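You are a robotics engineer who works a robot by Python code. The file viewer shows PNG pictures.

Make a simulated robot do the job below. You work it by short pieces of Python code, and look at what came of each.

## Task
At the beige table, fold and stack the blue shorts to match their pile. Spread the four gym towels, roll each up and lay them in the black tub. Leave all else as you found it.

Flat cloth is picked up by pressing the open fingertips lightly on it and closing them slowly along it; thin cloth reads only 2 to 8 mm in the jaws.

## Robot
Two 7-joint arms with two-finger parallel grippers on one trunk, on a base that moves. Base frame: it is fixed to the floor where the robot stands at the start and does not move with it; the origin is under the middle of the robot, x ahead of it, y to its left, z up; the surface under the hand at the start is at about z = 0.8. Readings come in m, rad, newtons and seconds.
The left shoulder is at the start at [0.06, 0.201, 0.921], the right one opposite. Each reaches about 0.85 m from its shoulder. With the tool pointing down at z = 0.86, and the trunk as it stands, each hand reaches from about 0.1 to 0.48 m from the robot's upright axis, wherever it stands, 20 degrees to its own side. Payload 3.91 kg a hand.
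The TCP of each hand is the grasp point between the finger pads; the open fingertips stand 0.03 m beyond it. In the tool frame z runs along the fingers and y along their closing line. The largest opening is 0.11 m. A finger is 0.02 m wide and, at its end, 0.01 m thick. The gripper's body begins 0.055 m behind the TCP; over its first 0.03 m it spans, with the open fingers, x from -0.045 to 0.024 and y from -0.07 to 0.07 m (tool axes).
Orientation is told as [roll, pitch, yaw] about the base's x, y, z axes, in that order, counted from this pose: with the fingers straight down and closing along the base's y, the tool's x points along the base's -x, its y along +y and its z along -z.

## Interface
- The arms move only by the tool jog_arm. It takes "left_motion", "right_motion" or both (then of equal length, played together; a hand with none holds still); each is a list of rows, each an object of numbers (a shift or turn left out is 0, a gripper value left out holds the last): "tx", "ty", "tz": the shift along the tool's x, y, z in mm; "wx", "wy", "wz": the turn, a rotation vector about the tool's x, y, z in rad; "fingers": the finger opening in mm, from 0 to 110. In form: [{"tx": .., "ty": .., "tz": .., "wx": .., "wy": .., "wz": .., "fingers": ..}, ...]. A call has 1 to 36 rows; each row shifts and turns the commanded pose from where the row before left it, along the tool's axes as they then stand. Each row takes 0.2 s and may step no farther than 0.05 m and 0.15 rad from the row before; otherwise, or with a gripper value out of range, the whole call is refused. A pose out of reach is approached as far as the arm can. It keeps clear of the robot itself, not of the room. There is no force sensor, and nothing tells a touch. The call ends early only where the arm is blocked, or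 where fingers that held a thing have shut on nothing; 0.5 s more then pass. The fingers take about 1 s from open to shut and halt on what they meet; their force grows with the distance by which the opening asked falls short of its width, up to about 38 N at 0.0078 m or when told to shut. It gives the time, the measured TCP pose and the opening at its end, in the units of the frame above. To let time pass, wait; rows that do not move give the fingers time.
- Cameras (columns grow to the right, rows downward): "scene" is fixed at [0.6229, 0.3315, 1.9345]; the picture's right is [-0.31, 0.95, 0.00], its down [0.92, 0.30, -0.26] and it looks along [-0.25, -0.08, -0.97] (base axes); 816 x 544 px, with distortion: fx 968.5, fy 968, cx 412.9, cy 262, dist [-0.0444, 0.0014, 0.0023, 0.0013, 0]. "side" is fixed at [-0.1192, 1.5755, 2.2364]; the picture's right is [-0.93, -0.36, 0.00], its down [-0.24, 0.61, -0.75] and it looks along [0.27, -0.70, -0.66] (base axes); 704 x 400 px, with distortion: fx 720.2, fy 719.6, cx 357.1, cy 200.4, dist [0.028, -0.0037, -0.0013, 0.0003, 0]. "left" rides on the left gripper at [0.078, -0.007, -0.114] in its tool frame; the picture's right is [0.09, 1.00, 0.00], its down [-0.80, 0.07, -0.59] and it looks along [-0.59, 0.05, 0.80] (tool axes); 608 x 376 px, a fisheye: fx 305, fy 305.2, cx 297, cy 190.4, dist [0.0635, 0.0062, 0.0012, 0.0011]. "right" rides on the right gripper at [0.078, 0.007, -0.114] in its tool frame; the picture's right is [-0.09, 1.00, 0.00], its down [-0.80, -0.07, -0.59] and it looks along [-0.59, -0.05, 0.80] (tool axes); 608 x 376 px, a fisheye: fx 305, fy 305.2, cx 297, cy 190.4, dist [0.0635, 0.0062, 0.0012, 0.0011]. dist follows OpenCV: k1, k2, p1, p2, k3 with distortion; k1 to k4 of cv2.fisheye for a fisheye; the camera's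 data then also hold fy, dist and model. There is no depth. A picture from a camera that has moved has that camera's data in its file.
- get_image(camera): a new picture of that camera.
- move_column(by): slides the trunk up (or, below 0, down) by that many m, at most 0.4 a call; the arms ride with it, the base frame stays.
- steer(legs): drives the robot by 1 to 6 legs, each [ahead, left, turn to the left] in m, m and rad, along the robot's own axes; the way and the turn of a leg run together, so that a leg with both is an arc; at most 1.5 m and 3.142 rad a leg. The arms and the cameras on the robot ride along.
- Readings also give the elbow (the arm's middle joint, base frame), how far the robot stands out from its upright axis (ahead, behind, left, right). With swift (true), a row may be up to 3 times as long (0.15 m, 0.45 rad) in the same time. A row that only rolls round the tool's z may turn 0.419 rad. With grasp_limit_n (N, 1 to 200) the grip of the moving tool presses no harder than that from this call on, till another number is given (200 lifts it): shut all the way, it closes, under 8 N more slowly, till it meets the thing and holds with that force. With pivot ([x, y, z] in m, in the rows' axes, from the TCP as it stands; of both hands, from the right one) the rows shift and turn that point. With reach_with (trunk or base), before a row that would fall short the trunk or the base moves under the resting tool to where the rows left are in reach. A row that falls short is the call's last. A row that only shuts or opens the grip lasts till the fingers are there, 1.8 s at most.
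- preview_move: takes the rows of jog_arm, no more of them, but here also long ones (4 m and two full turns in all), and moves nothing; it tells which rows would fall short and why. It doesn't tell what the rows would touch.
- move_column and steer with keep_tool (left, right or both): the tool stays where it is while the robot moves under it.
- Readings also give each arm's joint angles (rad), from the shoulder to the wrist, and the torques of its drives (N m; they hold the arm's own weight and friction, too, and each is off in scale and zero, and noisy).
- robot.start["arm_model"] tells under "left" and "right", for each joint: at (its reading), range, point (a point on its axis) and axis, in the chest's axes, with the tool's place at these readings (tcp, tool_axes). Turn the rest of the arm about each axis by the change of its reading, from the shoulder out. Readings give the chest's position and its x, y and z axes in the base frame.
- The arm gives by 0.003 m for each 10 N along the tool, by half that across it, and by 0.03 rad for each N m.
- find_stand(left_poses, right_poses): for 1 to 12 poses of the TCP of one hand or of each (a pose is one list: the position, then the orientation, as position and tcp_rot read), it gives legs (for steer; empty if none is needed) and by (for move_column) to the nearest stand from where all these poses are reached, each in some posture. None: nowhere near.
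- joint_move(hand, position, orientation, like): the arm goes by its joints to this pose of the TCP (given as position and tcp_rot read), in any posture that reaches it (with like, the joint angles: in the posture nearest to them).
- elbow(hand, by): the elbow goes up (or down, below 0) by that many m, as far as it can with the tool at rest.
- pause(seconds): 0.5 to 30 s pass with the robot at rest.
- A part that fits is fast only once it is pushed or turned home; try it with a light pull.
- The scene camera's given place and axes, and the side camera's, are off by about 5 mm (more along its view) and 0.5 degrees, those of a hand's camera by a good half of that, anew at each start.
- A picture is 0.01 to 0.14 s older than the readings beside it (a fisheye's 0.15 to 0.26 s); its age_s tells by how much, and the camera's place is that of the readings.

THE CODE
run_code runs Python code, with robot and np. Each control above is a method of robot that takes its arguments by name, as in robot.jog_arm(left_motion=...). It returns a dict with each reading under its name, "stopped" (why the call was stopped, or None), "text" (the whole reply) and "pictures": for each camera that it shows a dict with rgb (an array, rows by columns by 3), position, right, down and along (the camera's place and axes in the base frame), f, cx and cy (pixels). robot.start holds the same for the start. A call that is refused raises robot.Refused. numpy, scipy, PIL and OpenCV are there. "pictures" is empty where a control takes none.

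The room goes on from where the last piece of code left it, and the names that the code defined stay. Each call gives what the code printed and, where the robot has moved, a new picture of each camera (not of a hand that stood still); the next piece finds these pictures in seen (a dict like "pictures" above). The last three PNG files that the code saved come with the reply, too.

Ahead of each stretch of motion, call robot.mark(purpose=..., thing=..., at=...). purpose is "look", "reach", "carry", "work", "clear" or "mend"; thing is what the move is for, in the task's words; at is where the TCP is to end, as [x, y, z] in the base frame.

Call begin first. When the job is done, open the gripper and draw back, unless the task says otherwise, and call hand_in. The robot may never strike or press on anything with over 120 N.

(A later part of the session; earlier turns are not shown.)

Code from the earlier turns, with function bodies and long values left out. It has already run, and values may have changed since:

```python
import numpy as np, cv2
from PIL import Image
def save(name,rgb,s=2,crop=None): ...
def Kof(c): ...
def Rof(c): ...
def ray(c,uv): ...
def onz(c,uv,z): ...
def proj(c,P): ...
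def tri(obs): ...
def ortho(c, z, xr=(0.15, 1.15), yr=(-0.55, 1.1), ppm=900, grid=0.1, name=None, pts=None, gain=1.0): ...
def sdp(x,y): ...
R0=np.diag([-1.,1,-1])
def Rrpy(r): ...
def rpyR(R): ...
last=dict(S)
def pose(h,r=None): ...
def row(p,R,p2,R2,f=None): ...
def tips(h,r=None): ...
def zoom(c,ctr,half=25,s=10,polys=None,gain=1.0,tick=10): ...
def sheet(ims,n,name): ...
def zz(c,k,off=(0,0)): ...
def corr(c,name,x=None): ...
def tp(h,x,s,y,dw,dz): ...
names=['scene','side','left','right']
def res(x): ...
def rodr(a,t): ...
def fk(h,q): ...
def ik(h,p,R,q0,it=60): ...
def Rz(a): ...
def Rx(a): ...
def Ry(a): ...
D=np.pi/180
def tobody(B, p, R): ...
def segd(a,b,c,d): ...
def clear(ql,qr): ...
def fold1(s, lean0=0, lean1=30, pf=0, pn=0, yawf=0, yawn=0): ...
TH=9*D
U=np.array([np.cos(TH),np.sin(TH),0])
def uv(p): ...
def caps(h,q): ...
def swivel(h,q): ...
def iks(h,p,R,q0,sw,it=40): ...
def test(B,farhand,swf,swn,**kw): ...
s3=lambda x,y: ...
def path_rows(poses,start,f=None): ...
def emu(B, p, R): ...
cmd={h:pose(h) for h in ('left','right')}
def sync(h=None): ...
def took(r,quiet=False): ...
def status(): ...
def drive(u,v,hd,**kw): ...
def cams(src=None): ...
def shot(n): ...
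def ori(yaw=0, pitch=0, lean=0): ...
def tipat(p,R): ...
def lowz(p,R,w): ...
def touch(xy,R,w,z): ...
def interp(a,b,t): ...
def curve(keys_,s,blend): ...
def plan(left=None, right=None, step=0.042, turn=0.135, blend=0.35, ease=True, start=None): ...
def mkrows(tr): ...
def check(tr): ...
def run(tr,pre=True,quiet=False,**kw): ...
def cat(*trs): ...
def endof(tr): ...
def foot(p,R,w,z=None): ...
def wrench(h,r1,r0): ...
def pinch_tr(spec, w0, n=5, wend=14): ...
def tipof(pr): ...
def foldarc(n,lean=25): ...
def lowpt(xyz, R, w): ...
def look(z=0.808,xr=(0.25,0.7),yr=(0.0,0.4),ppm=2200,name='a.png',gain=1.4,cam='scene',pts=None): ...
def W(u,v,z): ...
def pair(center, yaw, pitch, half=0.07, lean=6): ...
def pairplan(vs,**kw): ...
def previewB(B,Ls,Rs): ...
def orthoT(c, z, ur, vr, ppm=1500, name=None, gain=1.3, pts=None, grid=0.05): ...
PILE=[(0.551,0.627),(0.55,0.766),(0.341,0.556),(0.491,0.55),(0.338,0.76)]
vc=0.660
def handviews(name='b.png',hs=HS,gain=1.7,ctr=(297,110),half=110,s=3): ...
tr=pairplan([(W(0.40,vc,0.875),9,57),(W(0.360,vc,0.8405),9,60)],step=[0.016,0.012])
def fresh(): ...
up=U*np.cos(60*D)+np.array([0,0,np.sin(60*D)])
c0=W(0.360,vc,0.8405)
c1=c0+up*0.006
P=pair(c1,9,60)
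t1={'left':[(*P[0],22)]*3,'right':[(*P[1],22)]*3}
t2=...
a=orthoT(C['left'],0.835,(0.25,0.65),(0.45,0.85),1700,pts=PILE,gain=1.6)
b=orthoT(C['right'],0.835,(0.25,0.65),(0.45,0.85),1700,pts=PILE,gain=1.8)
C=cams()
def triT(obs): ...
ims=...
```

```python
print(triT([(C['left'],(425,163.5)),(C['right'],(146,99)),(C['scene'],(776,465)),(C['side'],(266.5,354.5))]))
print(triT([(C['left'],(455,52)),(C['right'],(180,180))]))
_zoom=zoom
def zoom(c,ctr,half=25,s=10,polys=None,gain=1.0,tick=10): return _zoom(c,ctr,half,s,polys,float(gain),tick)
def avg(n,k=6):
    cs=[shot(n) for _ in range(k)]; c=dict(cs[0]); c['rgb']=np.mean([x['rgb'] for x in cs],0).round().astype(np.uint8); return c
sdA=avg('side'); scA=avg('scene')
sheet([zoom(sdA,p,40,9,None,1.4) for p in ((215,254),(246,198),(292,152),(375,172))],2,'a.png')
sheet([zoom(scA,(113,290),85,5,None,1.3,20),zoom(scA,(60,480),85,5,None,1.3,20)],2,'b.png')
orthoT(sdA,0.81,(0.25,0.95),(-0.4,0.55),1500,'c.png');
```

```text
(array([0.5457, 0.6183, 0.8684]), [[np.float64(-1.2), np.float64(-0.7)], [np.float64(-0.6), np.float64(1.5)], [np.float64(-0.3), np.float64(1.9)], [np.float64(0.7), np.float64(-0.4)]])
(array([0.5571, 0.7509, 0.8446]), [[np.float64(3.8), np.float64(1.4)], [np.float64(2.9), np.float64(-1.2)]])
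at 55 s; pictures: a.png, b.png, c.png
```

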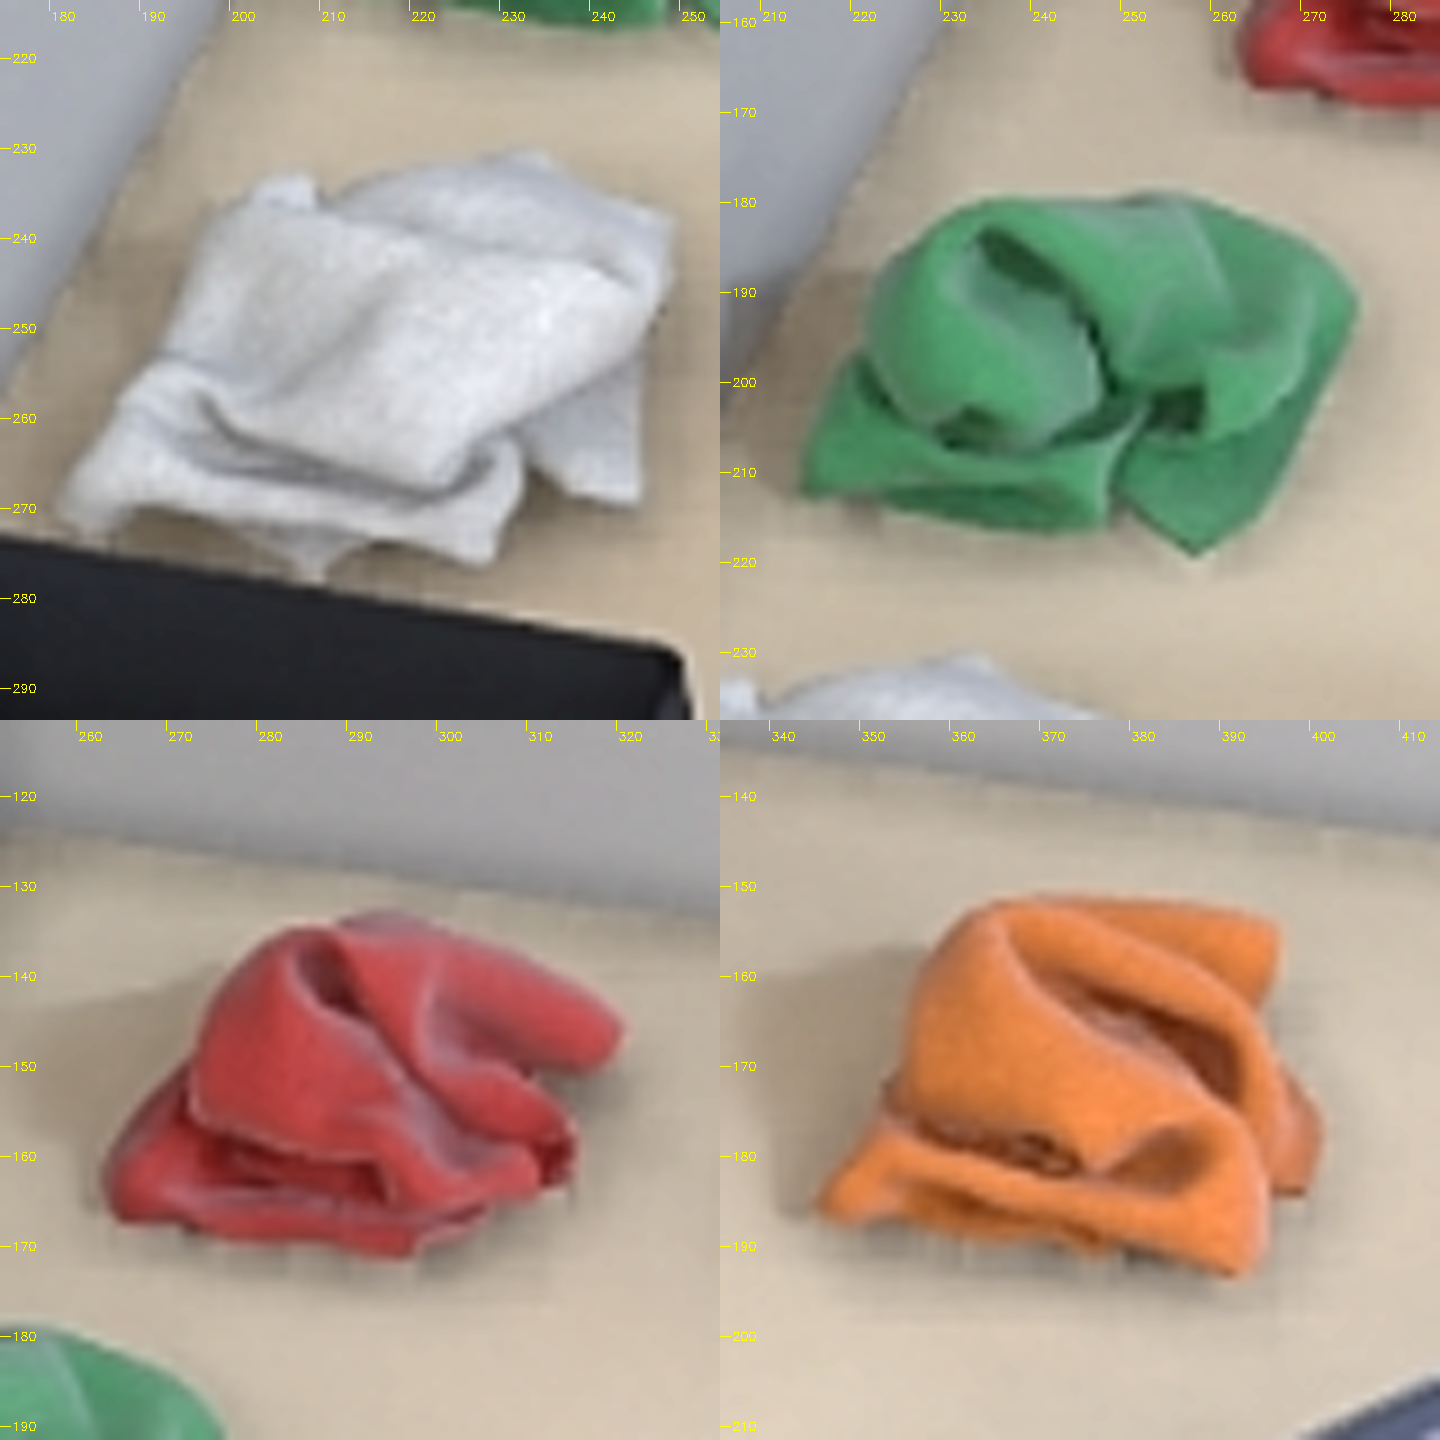

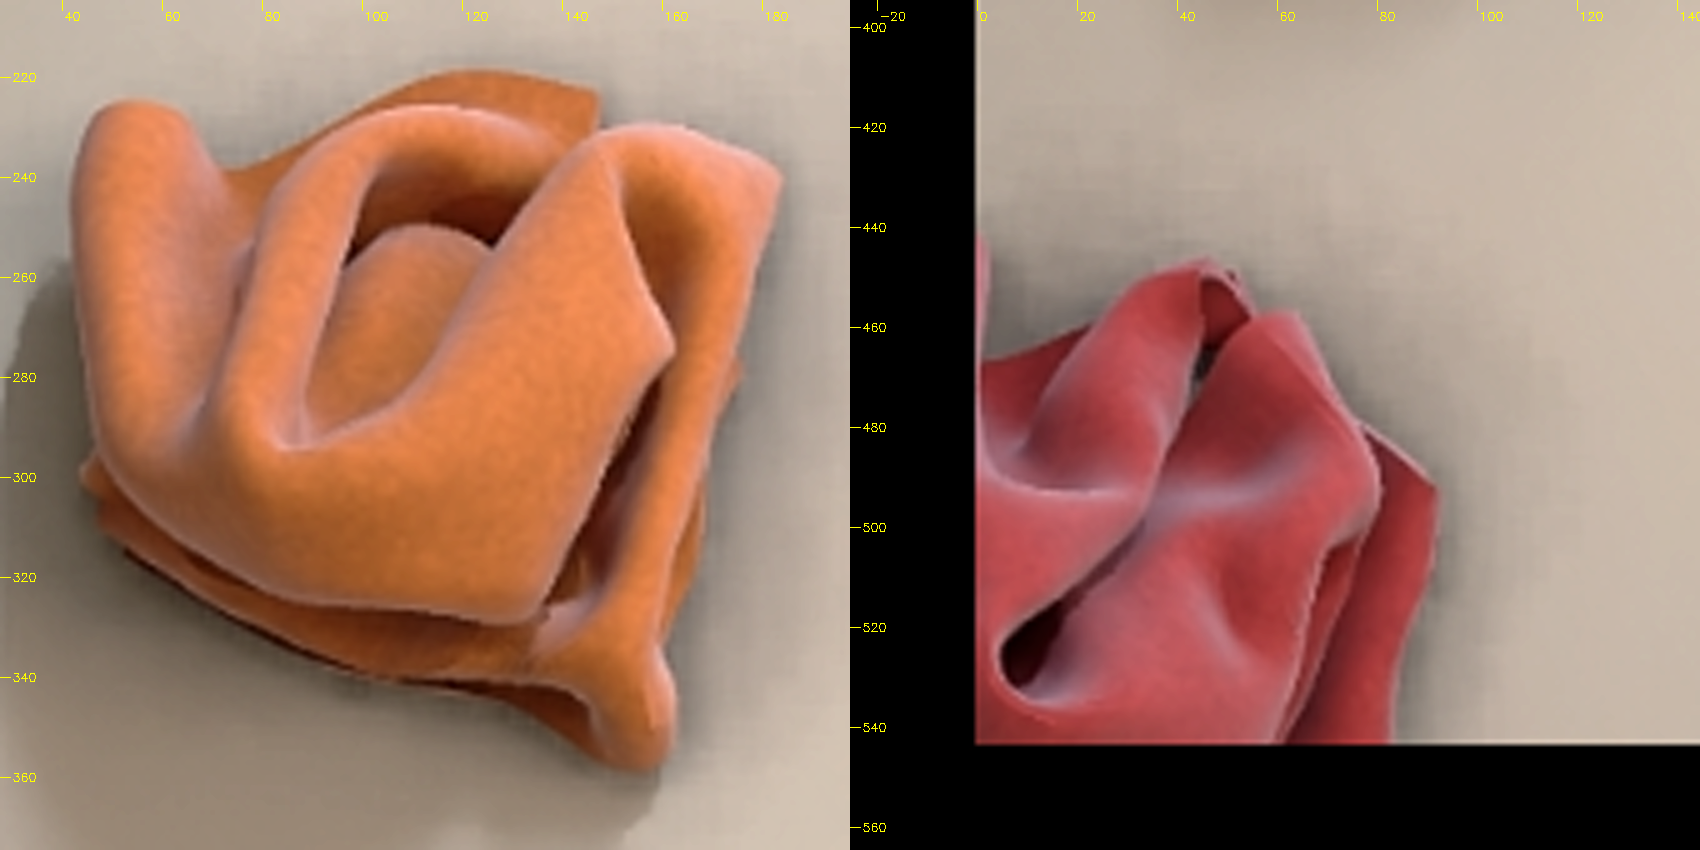

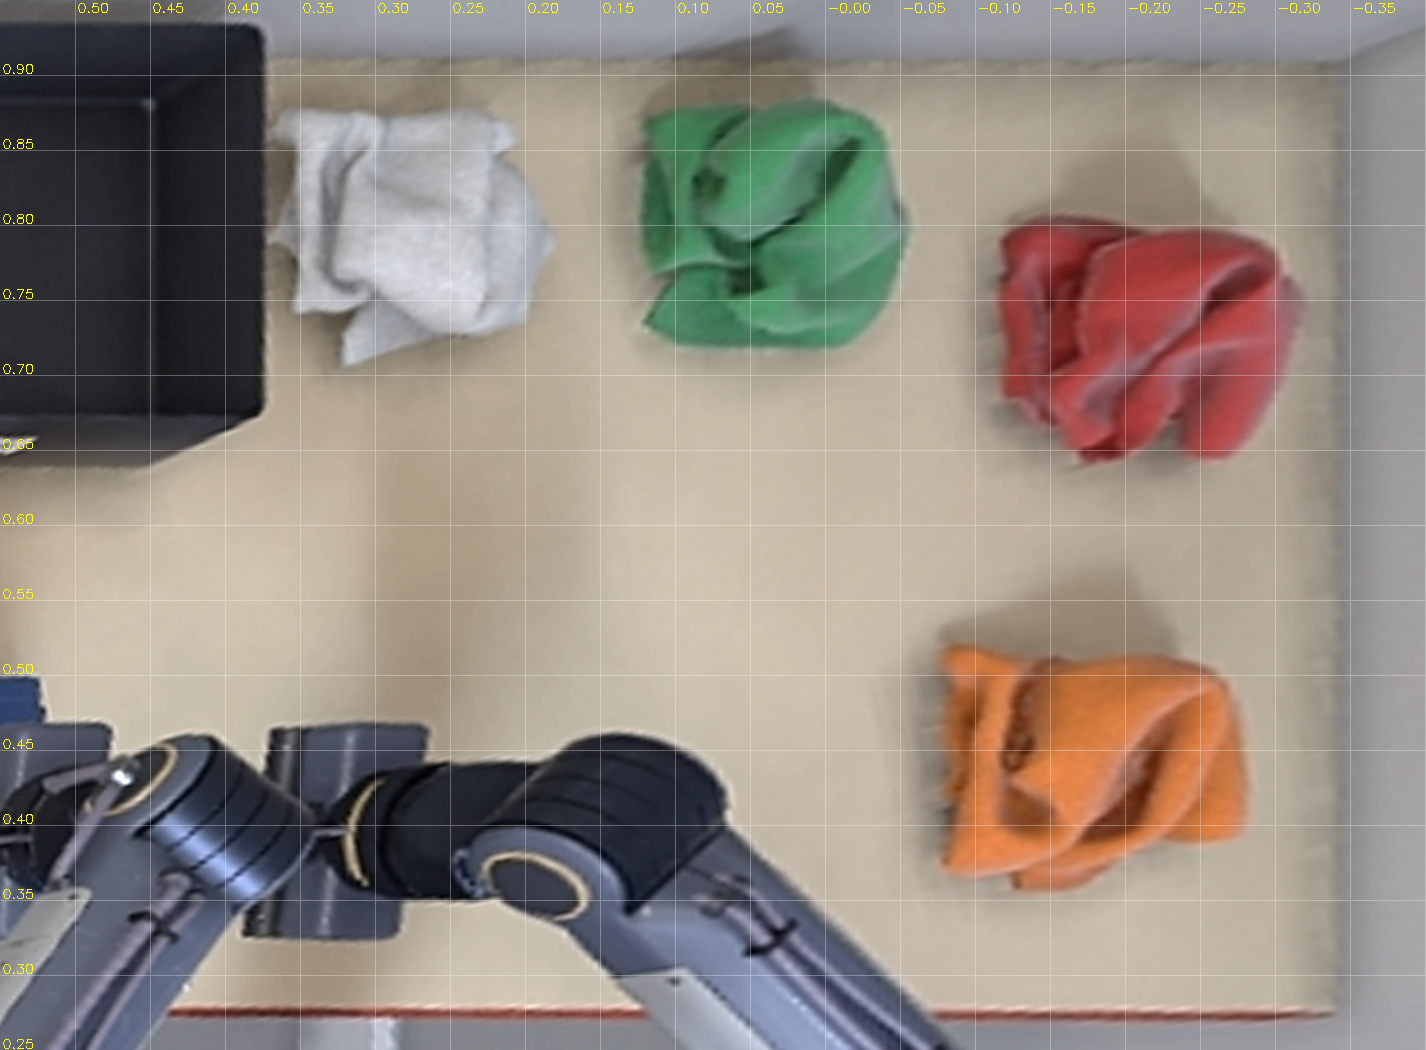

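```python
def two(lu,ru,pitch=12):
    G=Rz(TH)@Ry(-pitch*D); Rl=G@Rx(-10*D)@ori(-90); Rr=G@Rx(14*D)@ori(90)
    return (lowpt(W(*lu),Rl,22),Rl),(lowpt(W(*ru),Rr,22),Rr)
K_=[two((0.50,0.752,0.90),(0.50,0.637,0.90),4),two((0.512,0.752,0.836),(0.512,0.634,0.8315),2),two((0.512,0.752,0.836),(0.512,0.624,0.8305),2),two((0.50,0.752,0.90),(0.50,0.615,0.90),4),two((0.42,0.76,0.97),(0.42,0.55,0.97),6)]
tr=plan(left=[k[0] for k in K_],right=[k[1] for k in K_],step=[0.04,0.02,0.006,0.03,0.04],blend=0.15)
print(len(tr['left']),check(tr))
robot.mark(purpose='work',thing='blue shorts',at=list(map(float,K_[2][1][0])))
r=run(tr)
C=fresh()
a=orthoT(C['left'],0.84,(0.25,0.65),(0.45,0.85),1700,pts=PILE,gain=1.6); b=orthoT(C['right'],0.84,(0.25,0.65),(0.45,0.85),1700,pts=PILE,gain=1.8)
Image.fromarray(np.hstack([a,b])).save('a.png')
sheet([zoom(C['scene'],(780,465),35,7,None,2),zoom(C['side'],(275,365),35,7,None,1.8)],2,'b.png')
```

```text
17 every row is in reach
t=59.1 base [-0.1643, 0.6067, 0.159] chest z 0.921
  left [0.3078 0.8136 1.0028] err mm [ 0.1  0.1 -0.2] rot err [-0.001 -0.002 -0.001] grip 0.0221 elbow [-0.012, 0.958, 1.2] tq [-6.64, -16.99, 3.66, -6.35, 0.06, -0.03, 0.05]
  right [0.3394 0.6142 1.0034] err mm [0.  1.1 0.2] rot err [-0.004  0.001 -0.002] grip 0.0216 elbow [0.089, 0.357, 1.21] tq [-5.28, -10.74, 4.69, -5.12, 0.15, -0.14, 0.13]
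at 59 s; pictures: scene, right, left, side, a.png, b.png
```

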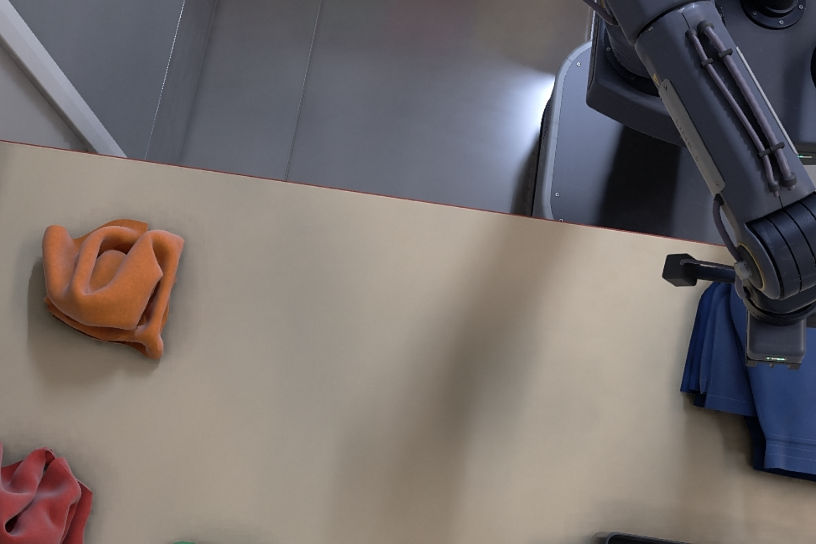

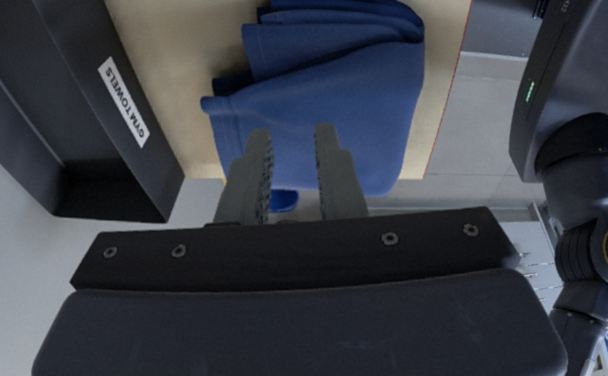

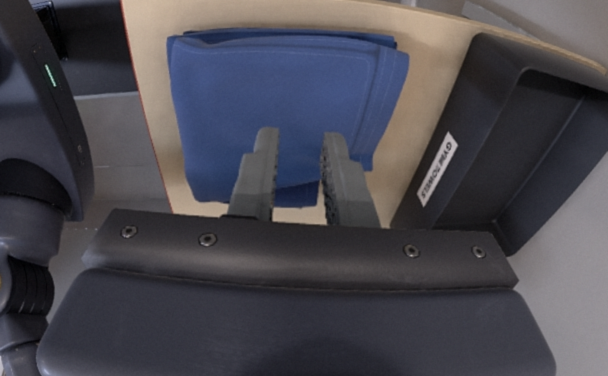

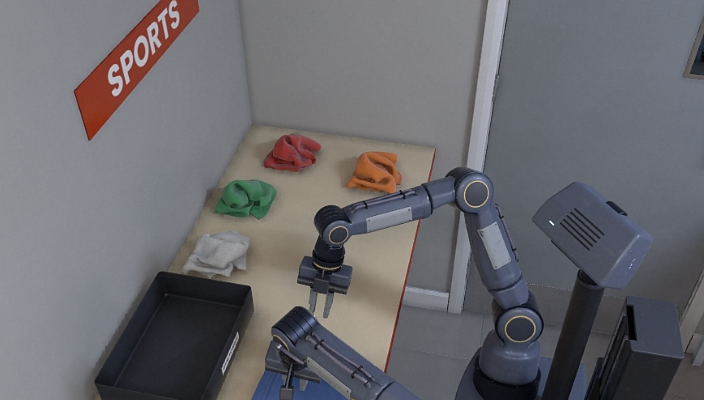

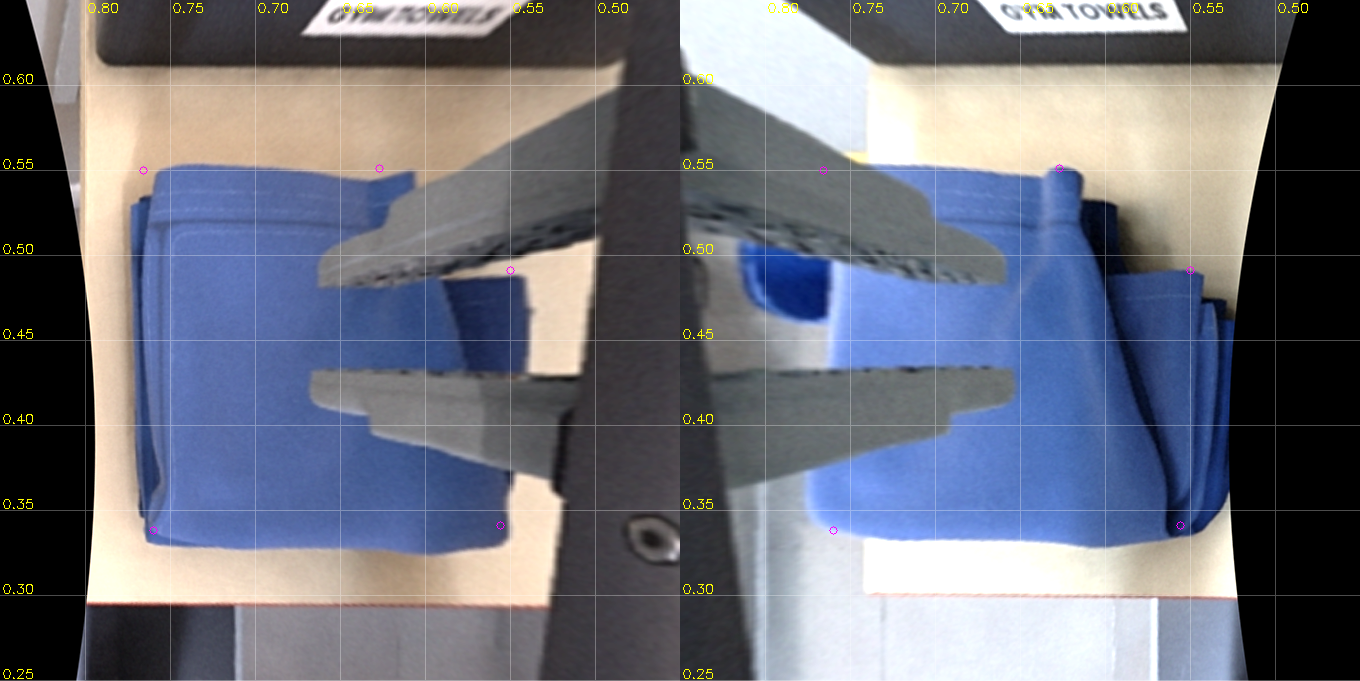

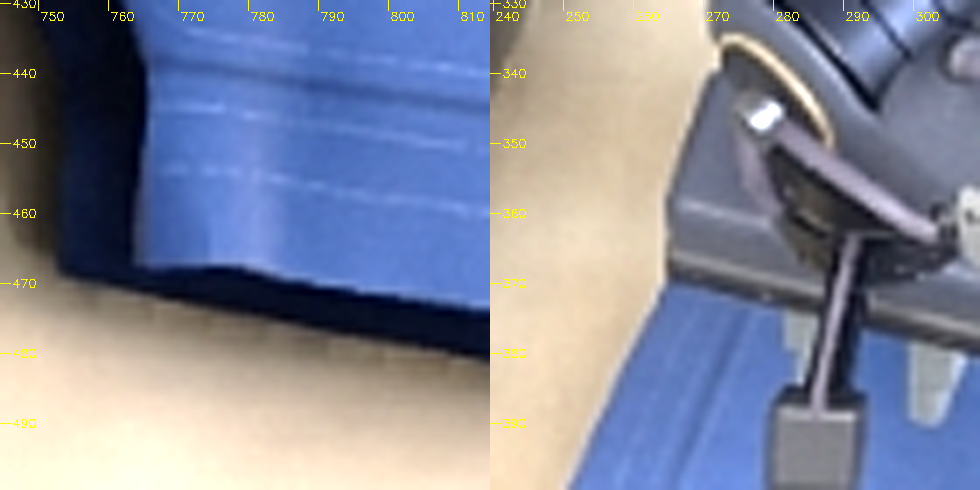

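```python
def G(yaw=0,tilt=0,pitch=0):
    # yaw of the hand in the table's axes; tilt about the closing line (>0: fingers point away from the camera's side); pitch about v (>0: fingers point ahead)
    return Rz(TH)@Ry(-pitch*D)@Rz(yaw*D)@Ry(-tilt*D)@R0
def T3(p): return np.r_[uv(np.array(p)),p[2]]
Rw=G(-130,-18); print(T3(Rw[:,2]),T3(Rw[:,1]),T3(Rw[:,0]))
pw=touch(W(0.718,0.314,0)[:2],Rw,44,0.89)
robot.mark(purpose='reach',thing='white gym towel',at=list(map(float,pw)))
r=drive(0.04,0.20,9)
tr=plan(left=[(pw+[-0.03,0,0.03],Rw,44),(pw,Rw)],right=[(tipat(W(0.44,0.03,0.99),G(60,0,15)),G(60,0,15),70),(tipat(W(0.44,0.01,0.99),G(60,0,20)),G(60,0,20))])
print(check(tr))
r=run({'left':tr['left']})
C=fresh()
sheet([zoom(C['left'],(297,120),120,4,foot(*cmd['left'],44,0.803),1.3,20)],1,'a.png')
orthoT(C['left'],0.804,(0.6,0.9),(0.15,0.45),2500,'b.png');
```

```text
[ 0.1986  0.2367 -0.9511] [ 0.766  -0.6428  0.    ] [0.6113 0.7286 0.309 ]
t=61.8 base [0.009, 0.2007, 0.161] chest z 0.921
  left [0.4815 0.4078 1.0028] err mm [0. 0. 0.] rot err [0. 0. 0.] grip 0.0221 elbow [0.162, 0.552, 1.2] tq [-5.93, -16.22, 4.01, -6.25, 0.17, -0.16, -0.05]
  right [0.5124 0.2083 1.0038] err mm [0. 0. 0.] rot err [0. 0. 0.] grip 0.0216 elbow [0.262, -0.049, 1.211] tq [-4.76, -10.61, 4.72, -5.38, 0.11, -0.2, 0.07]
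base uv [0.0403 0.1968]
every row is in reach
t=63.9 base [0.0091, 0.2006, 0.161] chest z 0.9211
  left [0.6554 0.4134 0.9212] err mm [ 0.1 -1.1 -0.4] rot err [0.002 0.003 0.003] grip 0.0441 elbow [0.324, 0.451, 1.091] tq [-8.96, -26.71, 2.41, -4.95, -0.39, -0.06, 0.06]
  right [0.5131 0.2072 1.0035] err mm [ 0.7 -1.1 -0.3] rot err [0. 0. 0.] grip 0.0216 elbow [0.262, -0.049, 1.211] tq [-4.59, -11.32, 5.27, -4.88, 0.32, -0.26, 0.05]
at 64 s; pictures: scene, right, left, side, a.png, b.png
```

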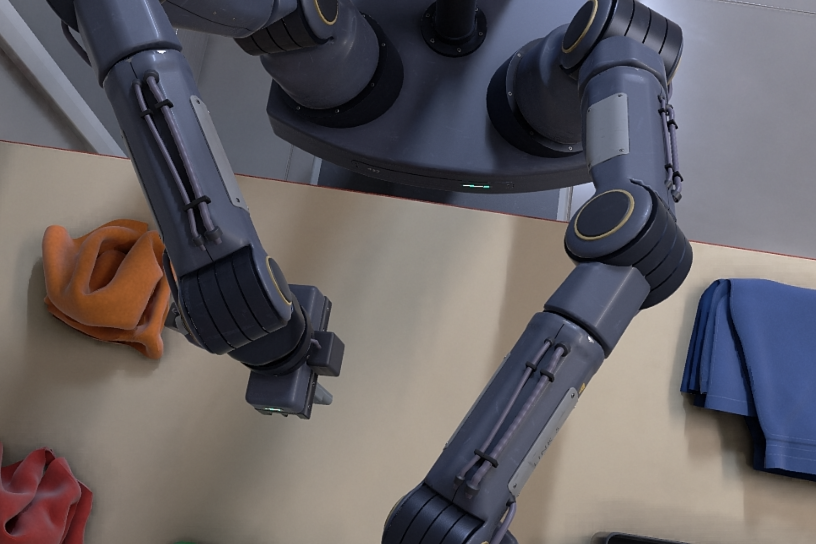

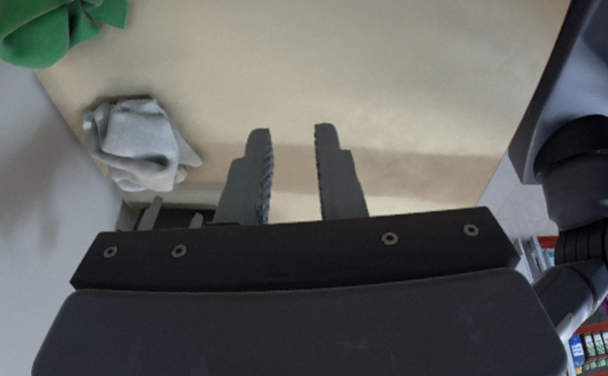

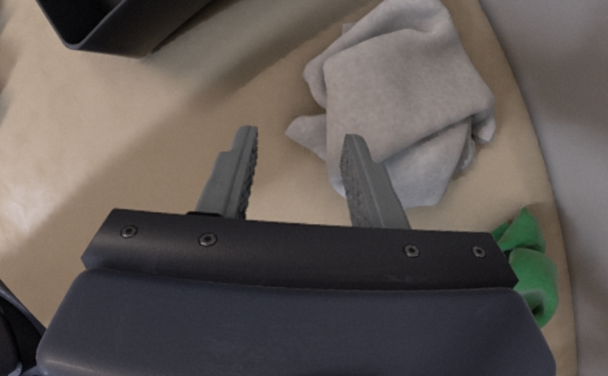

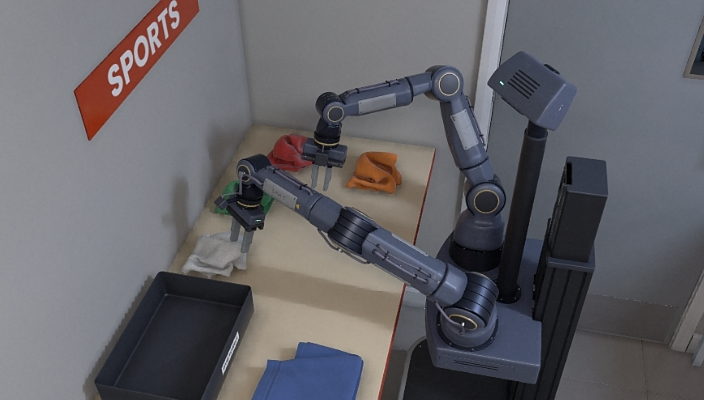

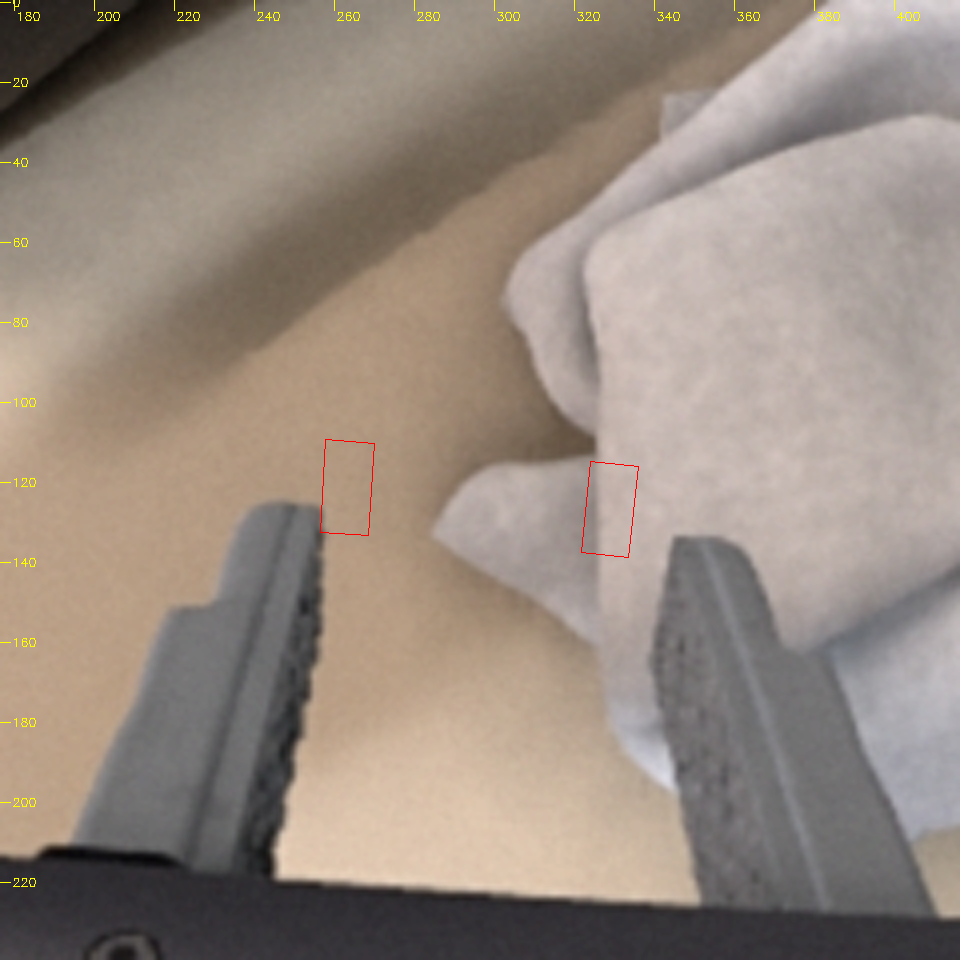

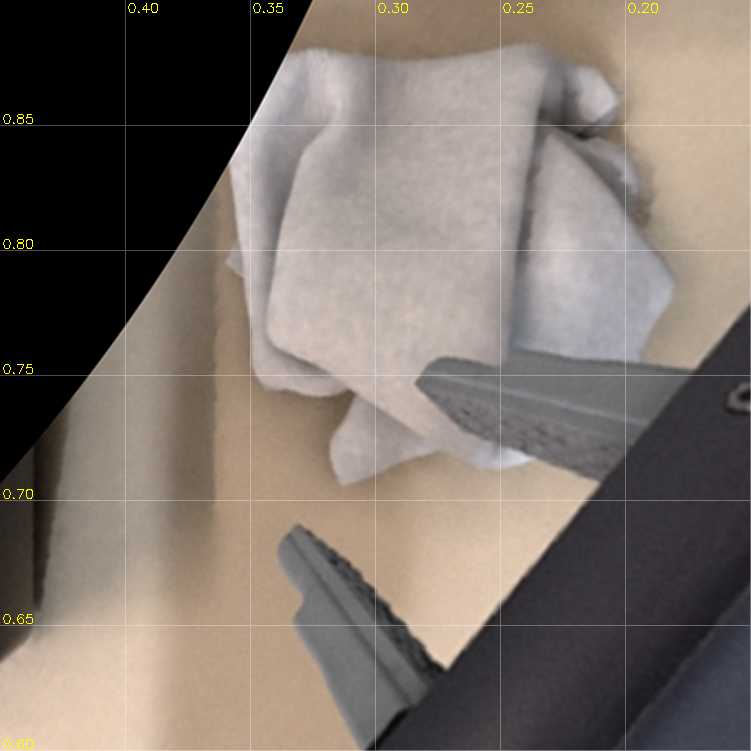

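```python
def enh(c,box,s=6,name=None,clip=2.5):
    a=c['rgb'][max(box[1],0):box[3],max(box[0],0):box[2]]; x0,y0=max(box[0],0),max(box[1],0)
    a=cv2.resize(a,None,fx=s,fy=s,interpolation=cv2.INTER_CUBIC)
    lab=cv2.cvtColor(a,cv2.COLOR_RGB2LAB); lab[...,0]=cv2.createCLAHE(clip,(3,3)).apply(lab[...,0]); a=cv2.cvtColor(lab,cv2.COLOR_LAB2RGB)
    t=20 if s<8 else 10
    for x in range(x0,box[2]):
        if x%t==0: X=int((x-x0+.5)*s); cv2.line(a,(X,0),(X,8),(255,255,0),1); cv2.putText(a,str(x),(X+2,18),0,0.4,(255,255,0),1)
    for y in range(y0,box[3]):
        if y%t==0: Y=int((y-y0+.5)*s); cv2.line(a,(0,Y),(8,Y),(255,255,0),1); cv2.putText(a,str(y),(10,Y+4),0,0.4,(255,255,0),1)
    if name: Image.fromarray(a).save(name)
    return a
lA,rA=avg('left'),avg('right')
enh(lA,(270,0,510,220),5,'a.png'); enh(rA,(70,85,215,205),8,'b.png');
print(triT([(lA,(284.5,132.5)),(rA,(203,163)),(sdA,(245.5,269))]))
```

```text
(array([0.7071, 0.3149, 0.8061]), [[np.float64(0.1), np.float64(-1.5)], [np.float64(-0.3), np.float64(-0.1)], [np.float64(0.5), np.float64(-0.1)]])
at 64 s; pictures: a.png, b.png
```

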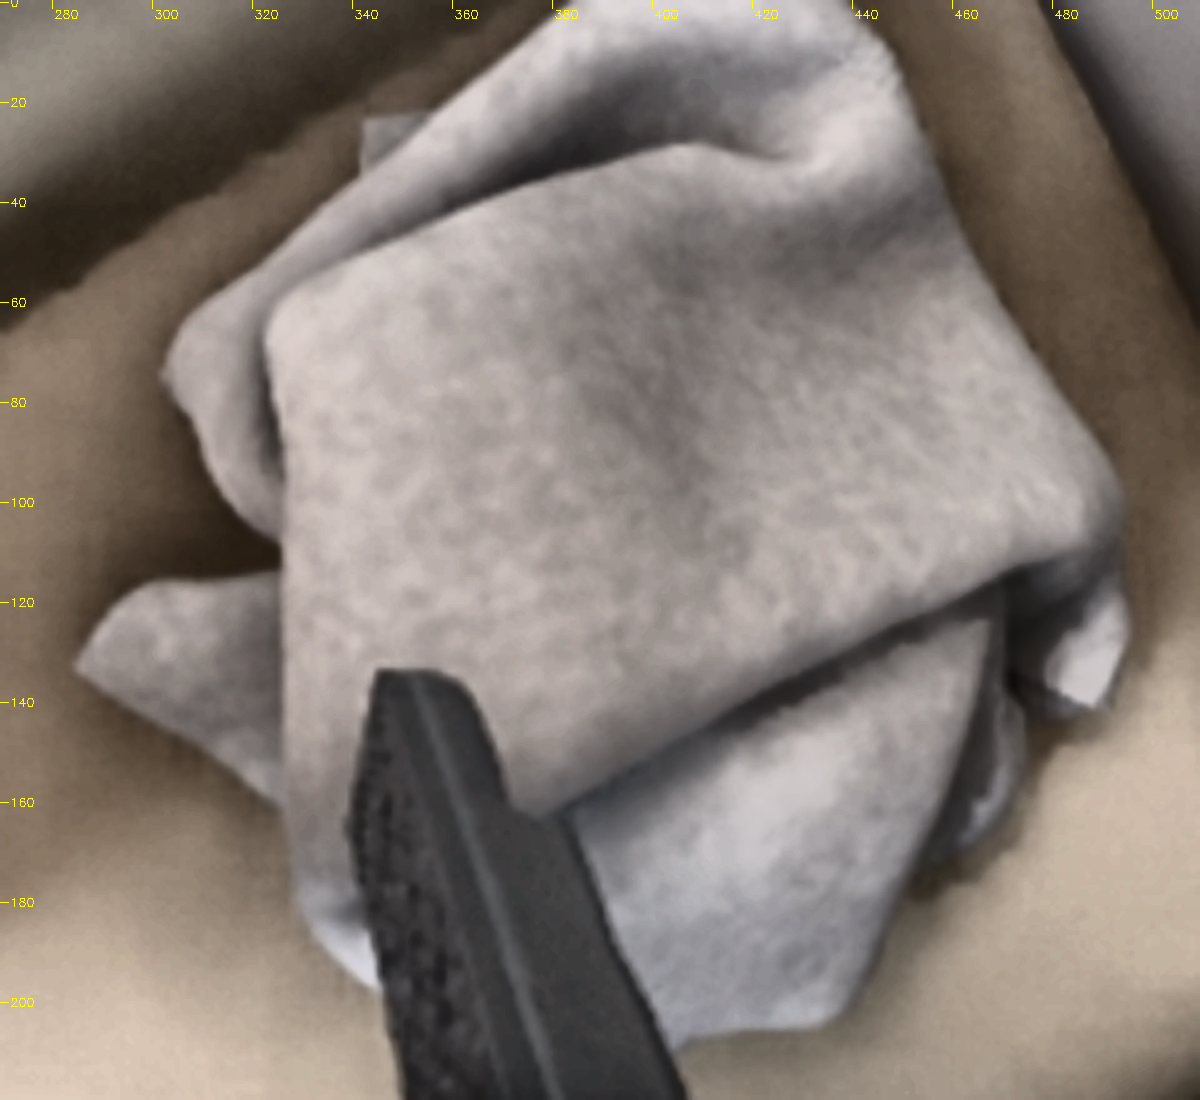

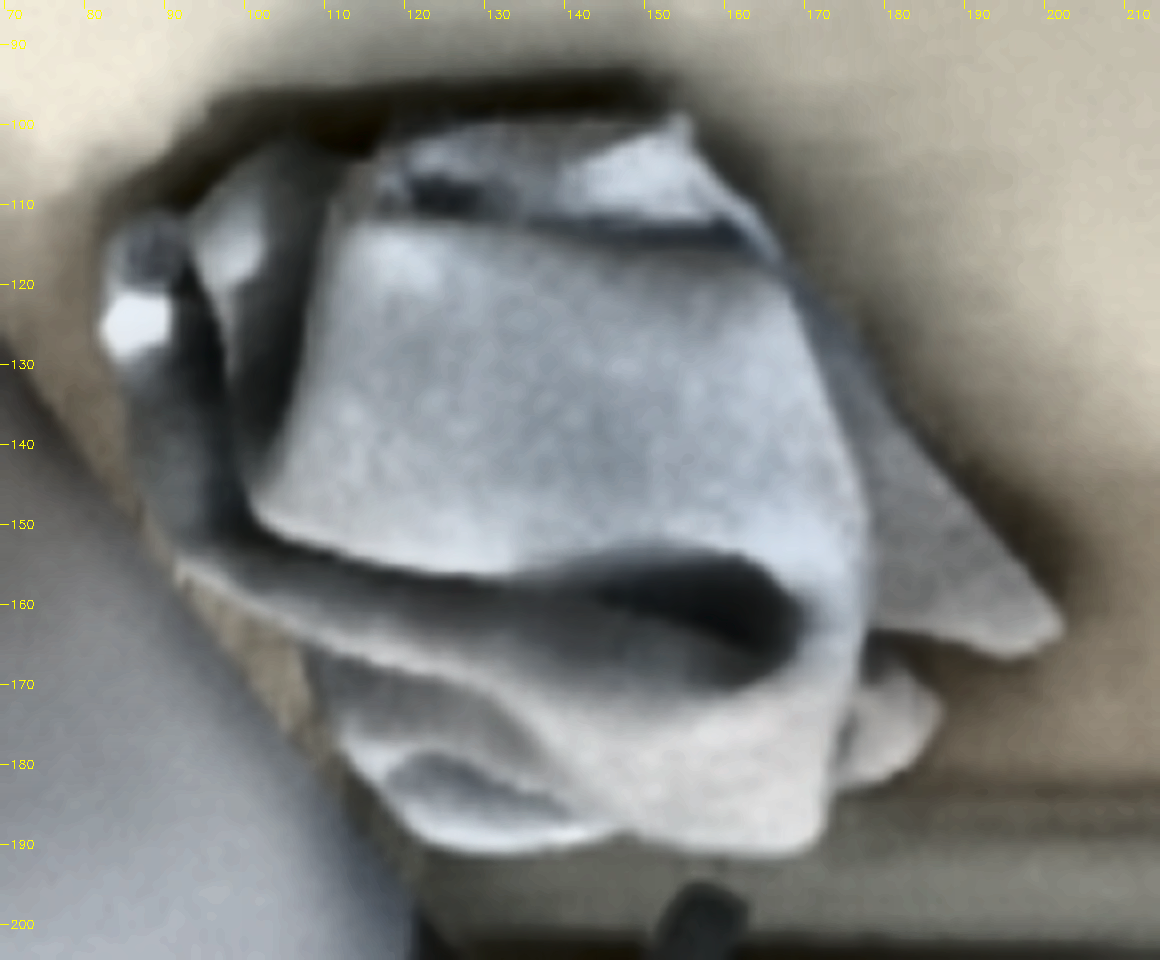

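```python
Rw2=Rw@Rx(3*D)
if Rw2[2,1]<0: Rw2=Rw@Rx(-3*D)
yd=Rw[:,1]; c0=W(0.718,0.314,0)+yd*0.003
pa=touch((c0-yd*0.014)[:2],Rw2,36,0.822); pb=touch(c0[:2],Rw2,36,0.7985)
t1=plan(left=[(pa,Rw2,36),(pb+[0,0,0.006],Rw2),(pb,Rw2)],step=[0.025,0.012,0.005],blend=0.2)
robot.mark(purpose='reach',thing='white gym towel',at=list(map(float,pb)))
free=dict(last)
r=run(t1); print(wrench('left',last,free),lowz(*pose('left'),36))
enh(shot('left'),(220,60,380,200),6,'a.png');
```

```text
t=65.5 base [0.009, 0.2006, 0.161] chest z 0.9212
  left [0.6569 0.4131 0.8355] err mm [ 0.4 -0.7  4.2] rot err [ 0.004 -0.002  0.002] grip 0.0358 elbow [0.327, 0.48, 1.076] tq [-7.76, -19.2, 2.58, -2.67, 0.28, -0.24, -0.01]
  right [0.5127 0.2074 1.0036] err mm [ 0.3 -0.9 -0.2] rot err [0. 0. 0.] grip 0.0216 elbow [0.262, -0.049, 1.211] tq [-4.64, -10.6, 4.94, -5.3, 0.22, -0.23, 0.05]
[-3.2  2.3 12. ] 0.8026819899417946
at 66 s; pictures: scene, left, side, a.png
```

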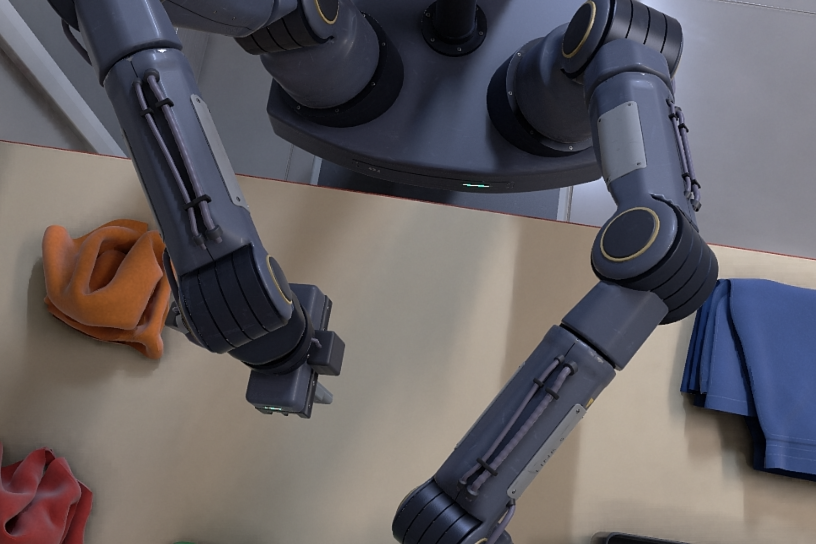

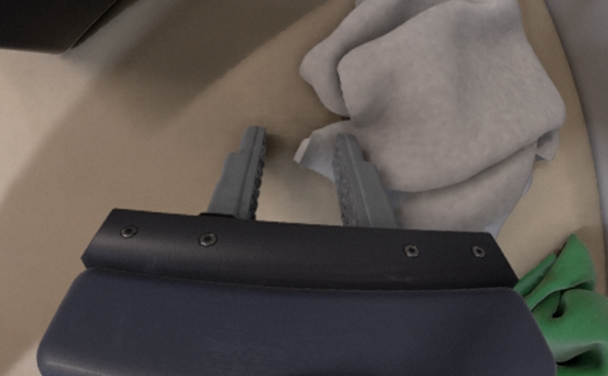

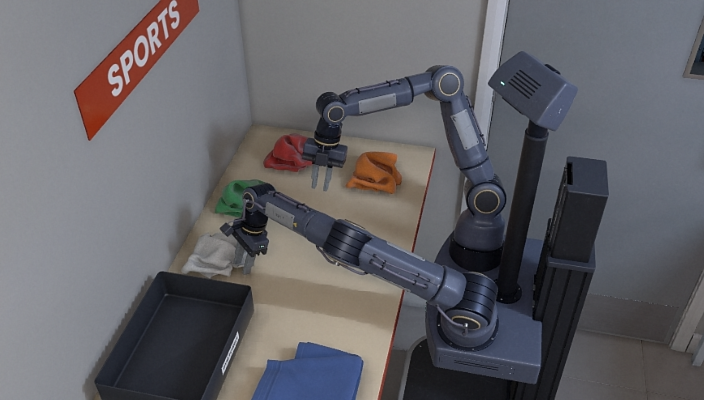

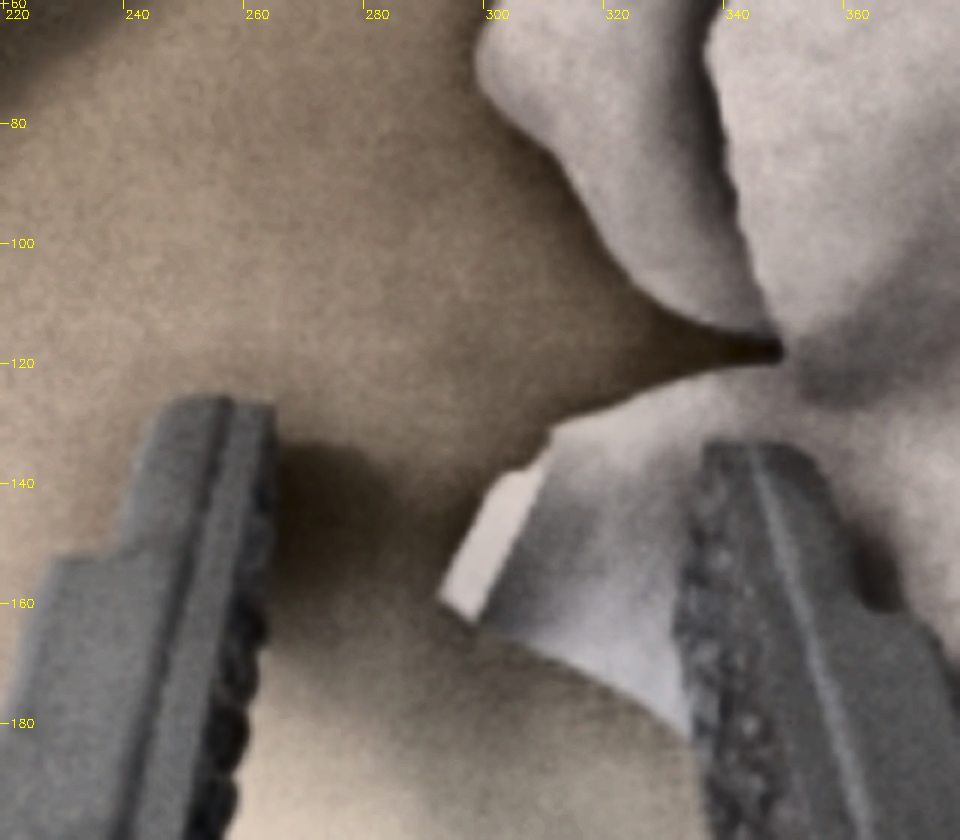

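```python
tr=pinch_tr({'left':(pb+[0,0,0.0015],Rw2,0.5)},36,3,14)
e=endof(tr)
tr=cat(tr,plan(left=[(e['left'][0]-U*0.015+[0,0,0.05],Rw2)],step=0.02,ease=False,start=e))
robot.mark(purpose='work',thing='white gym towel',at=list(map(float,tr['left'][-1][0])))
r=run(tr)
enh(shot('left'),(200,20,450,220),5,'a.png');
```

```text
t=67.7 base [0.0091, 0.2006, 0.161] chest z 0.921
  left [0.6491 0.4067 0.8835] err mm [ 0.8 -0.6  0.3] rot err [-0.004  0.    -0.006] grip 0.0025 elbow [0.316, 0.475, 1.097] tq [-9.48, -25.27, 3.36, -5.64, -0.27, 0.05, 0.02]
  right [0.5131 0.2072 1.0035] err mm [ 0.7 -1.1 -0.3] rot err [0. 0. 0.] grip 0.0216 elbow [0.262, -0.049, 1.211] tq [-4.66, -10.69, 5.16, -5.1, 0.21, -0.25, 0.07]
at 68 s; pictures: scene, left, side, a.png
```

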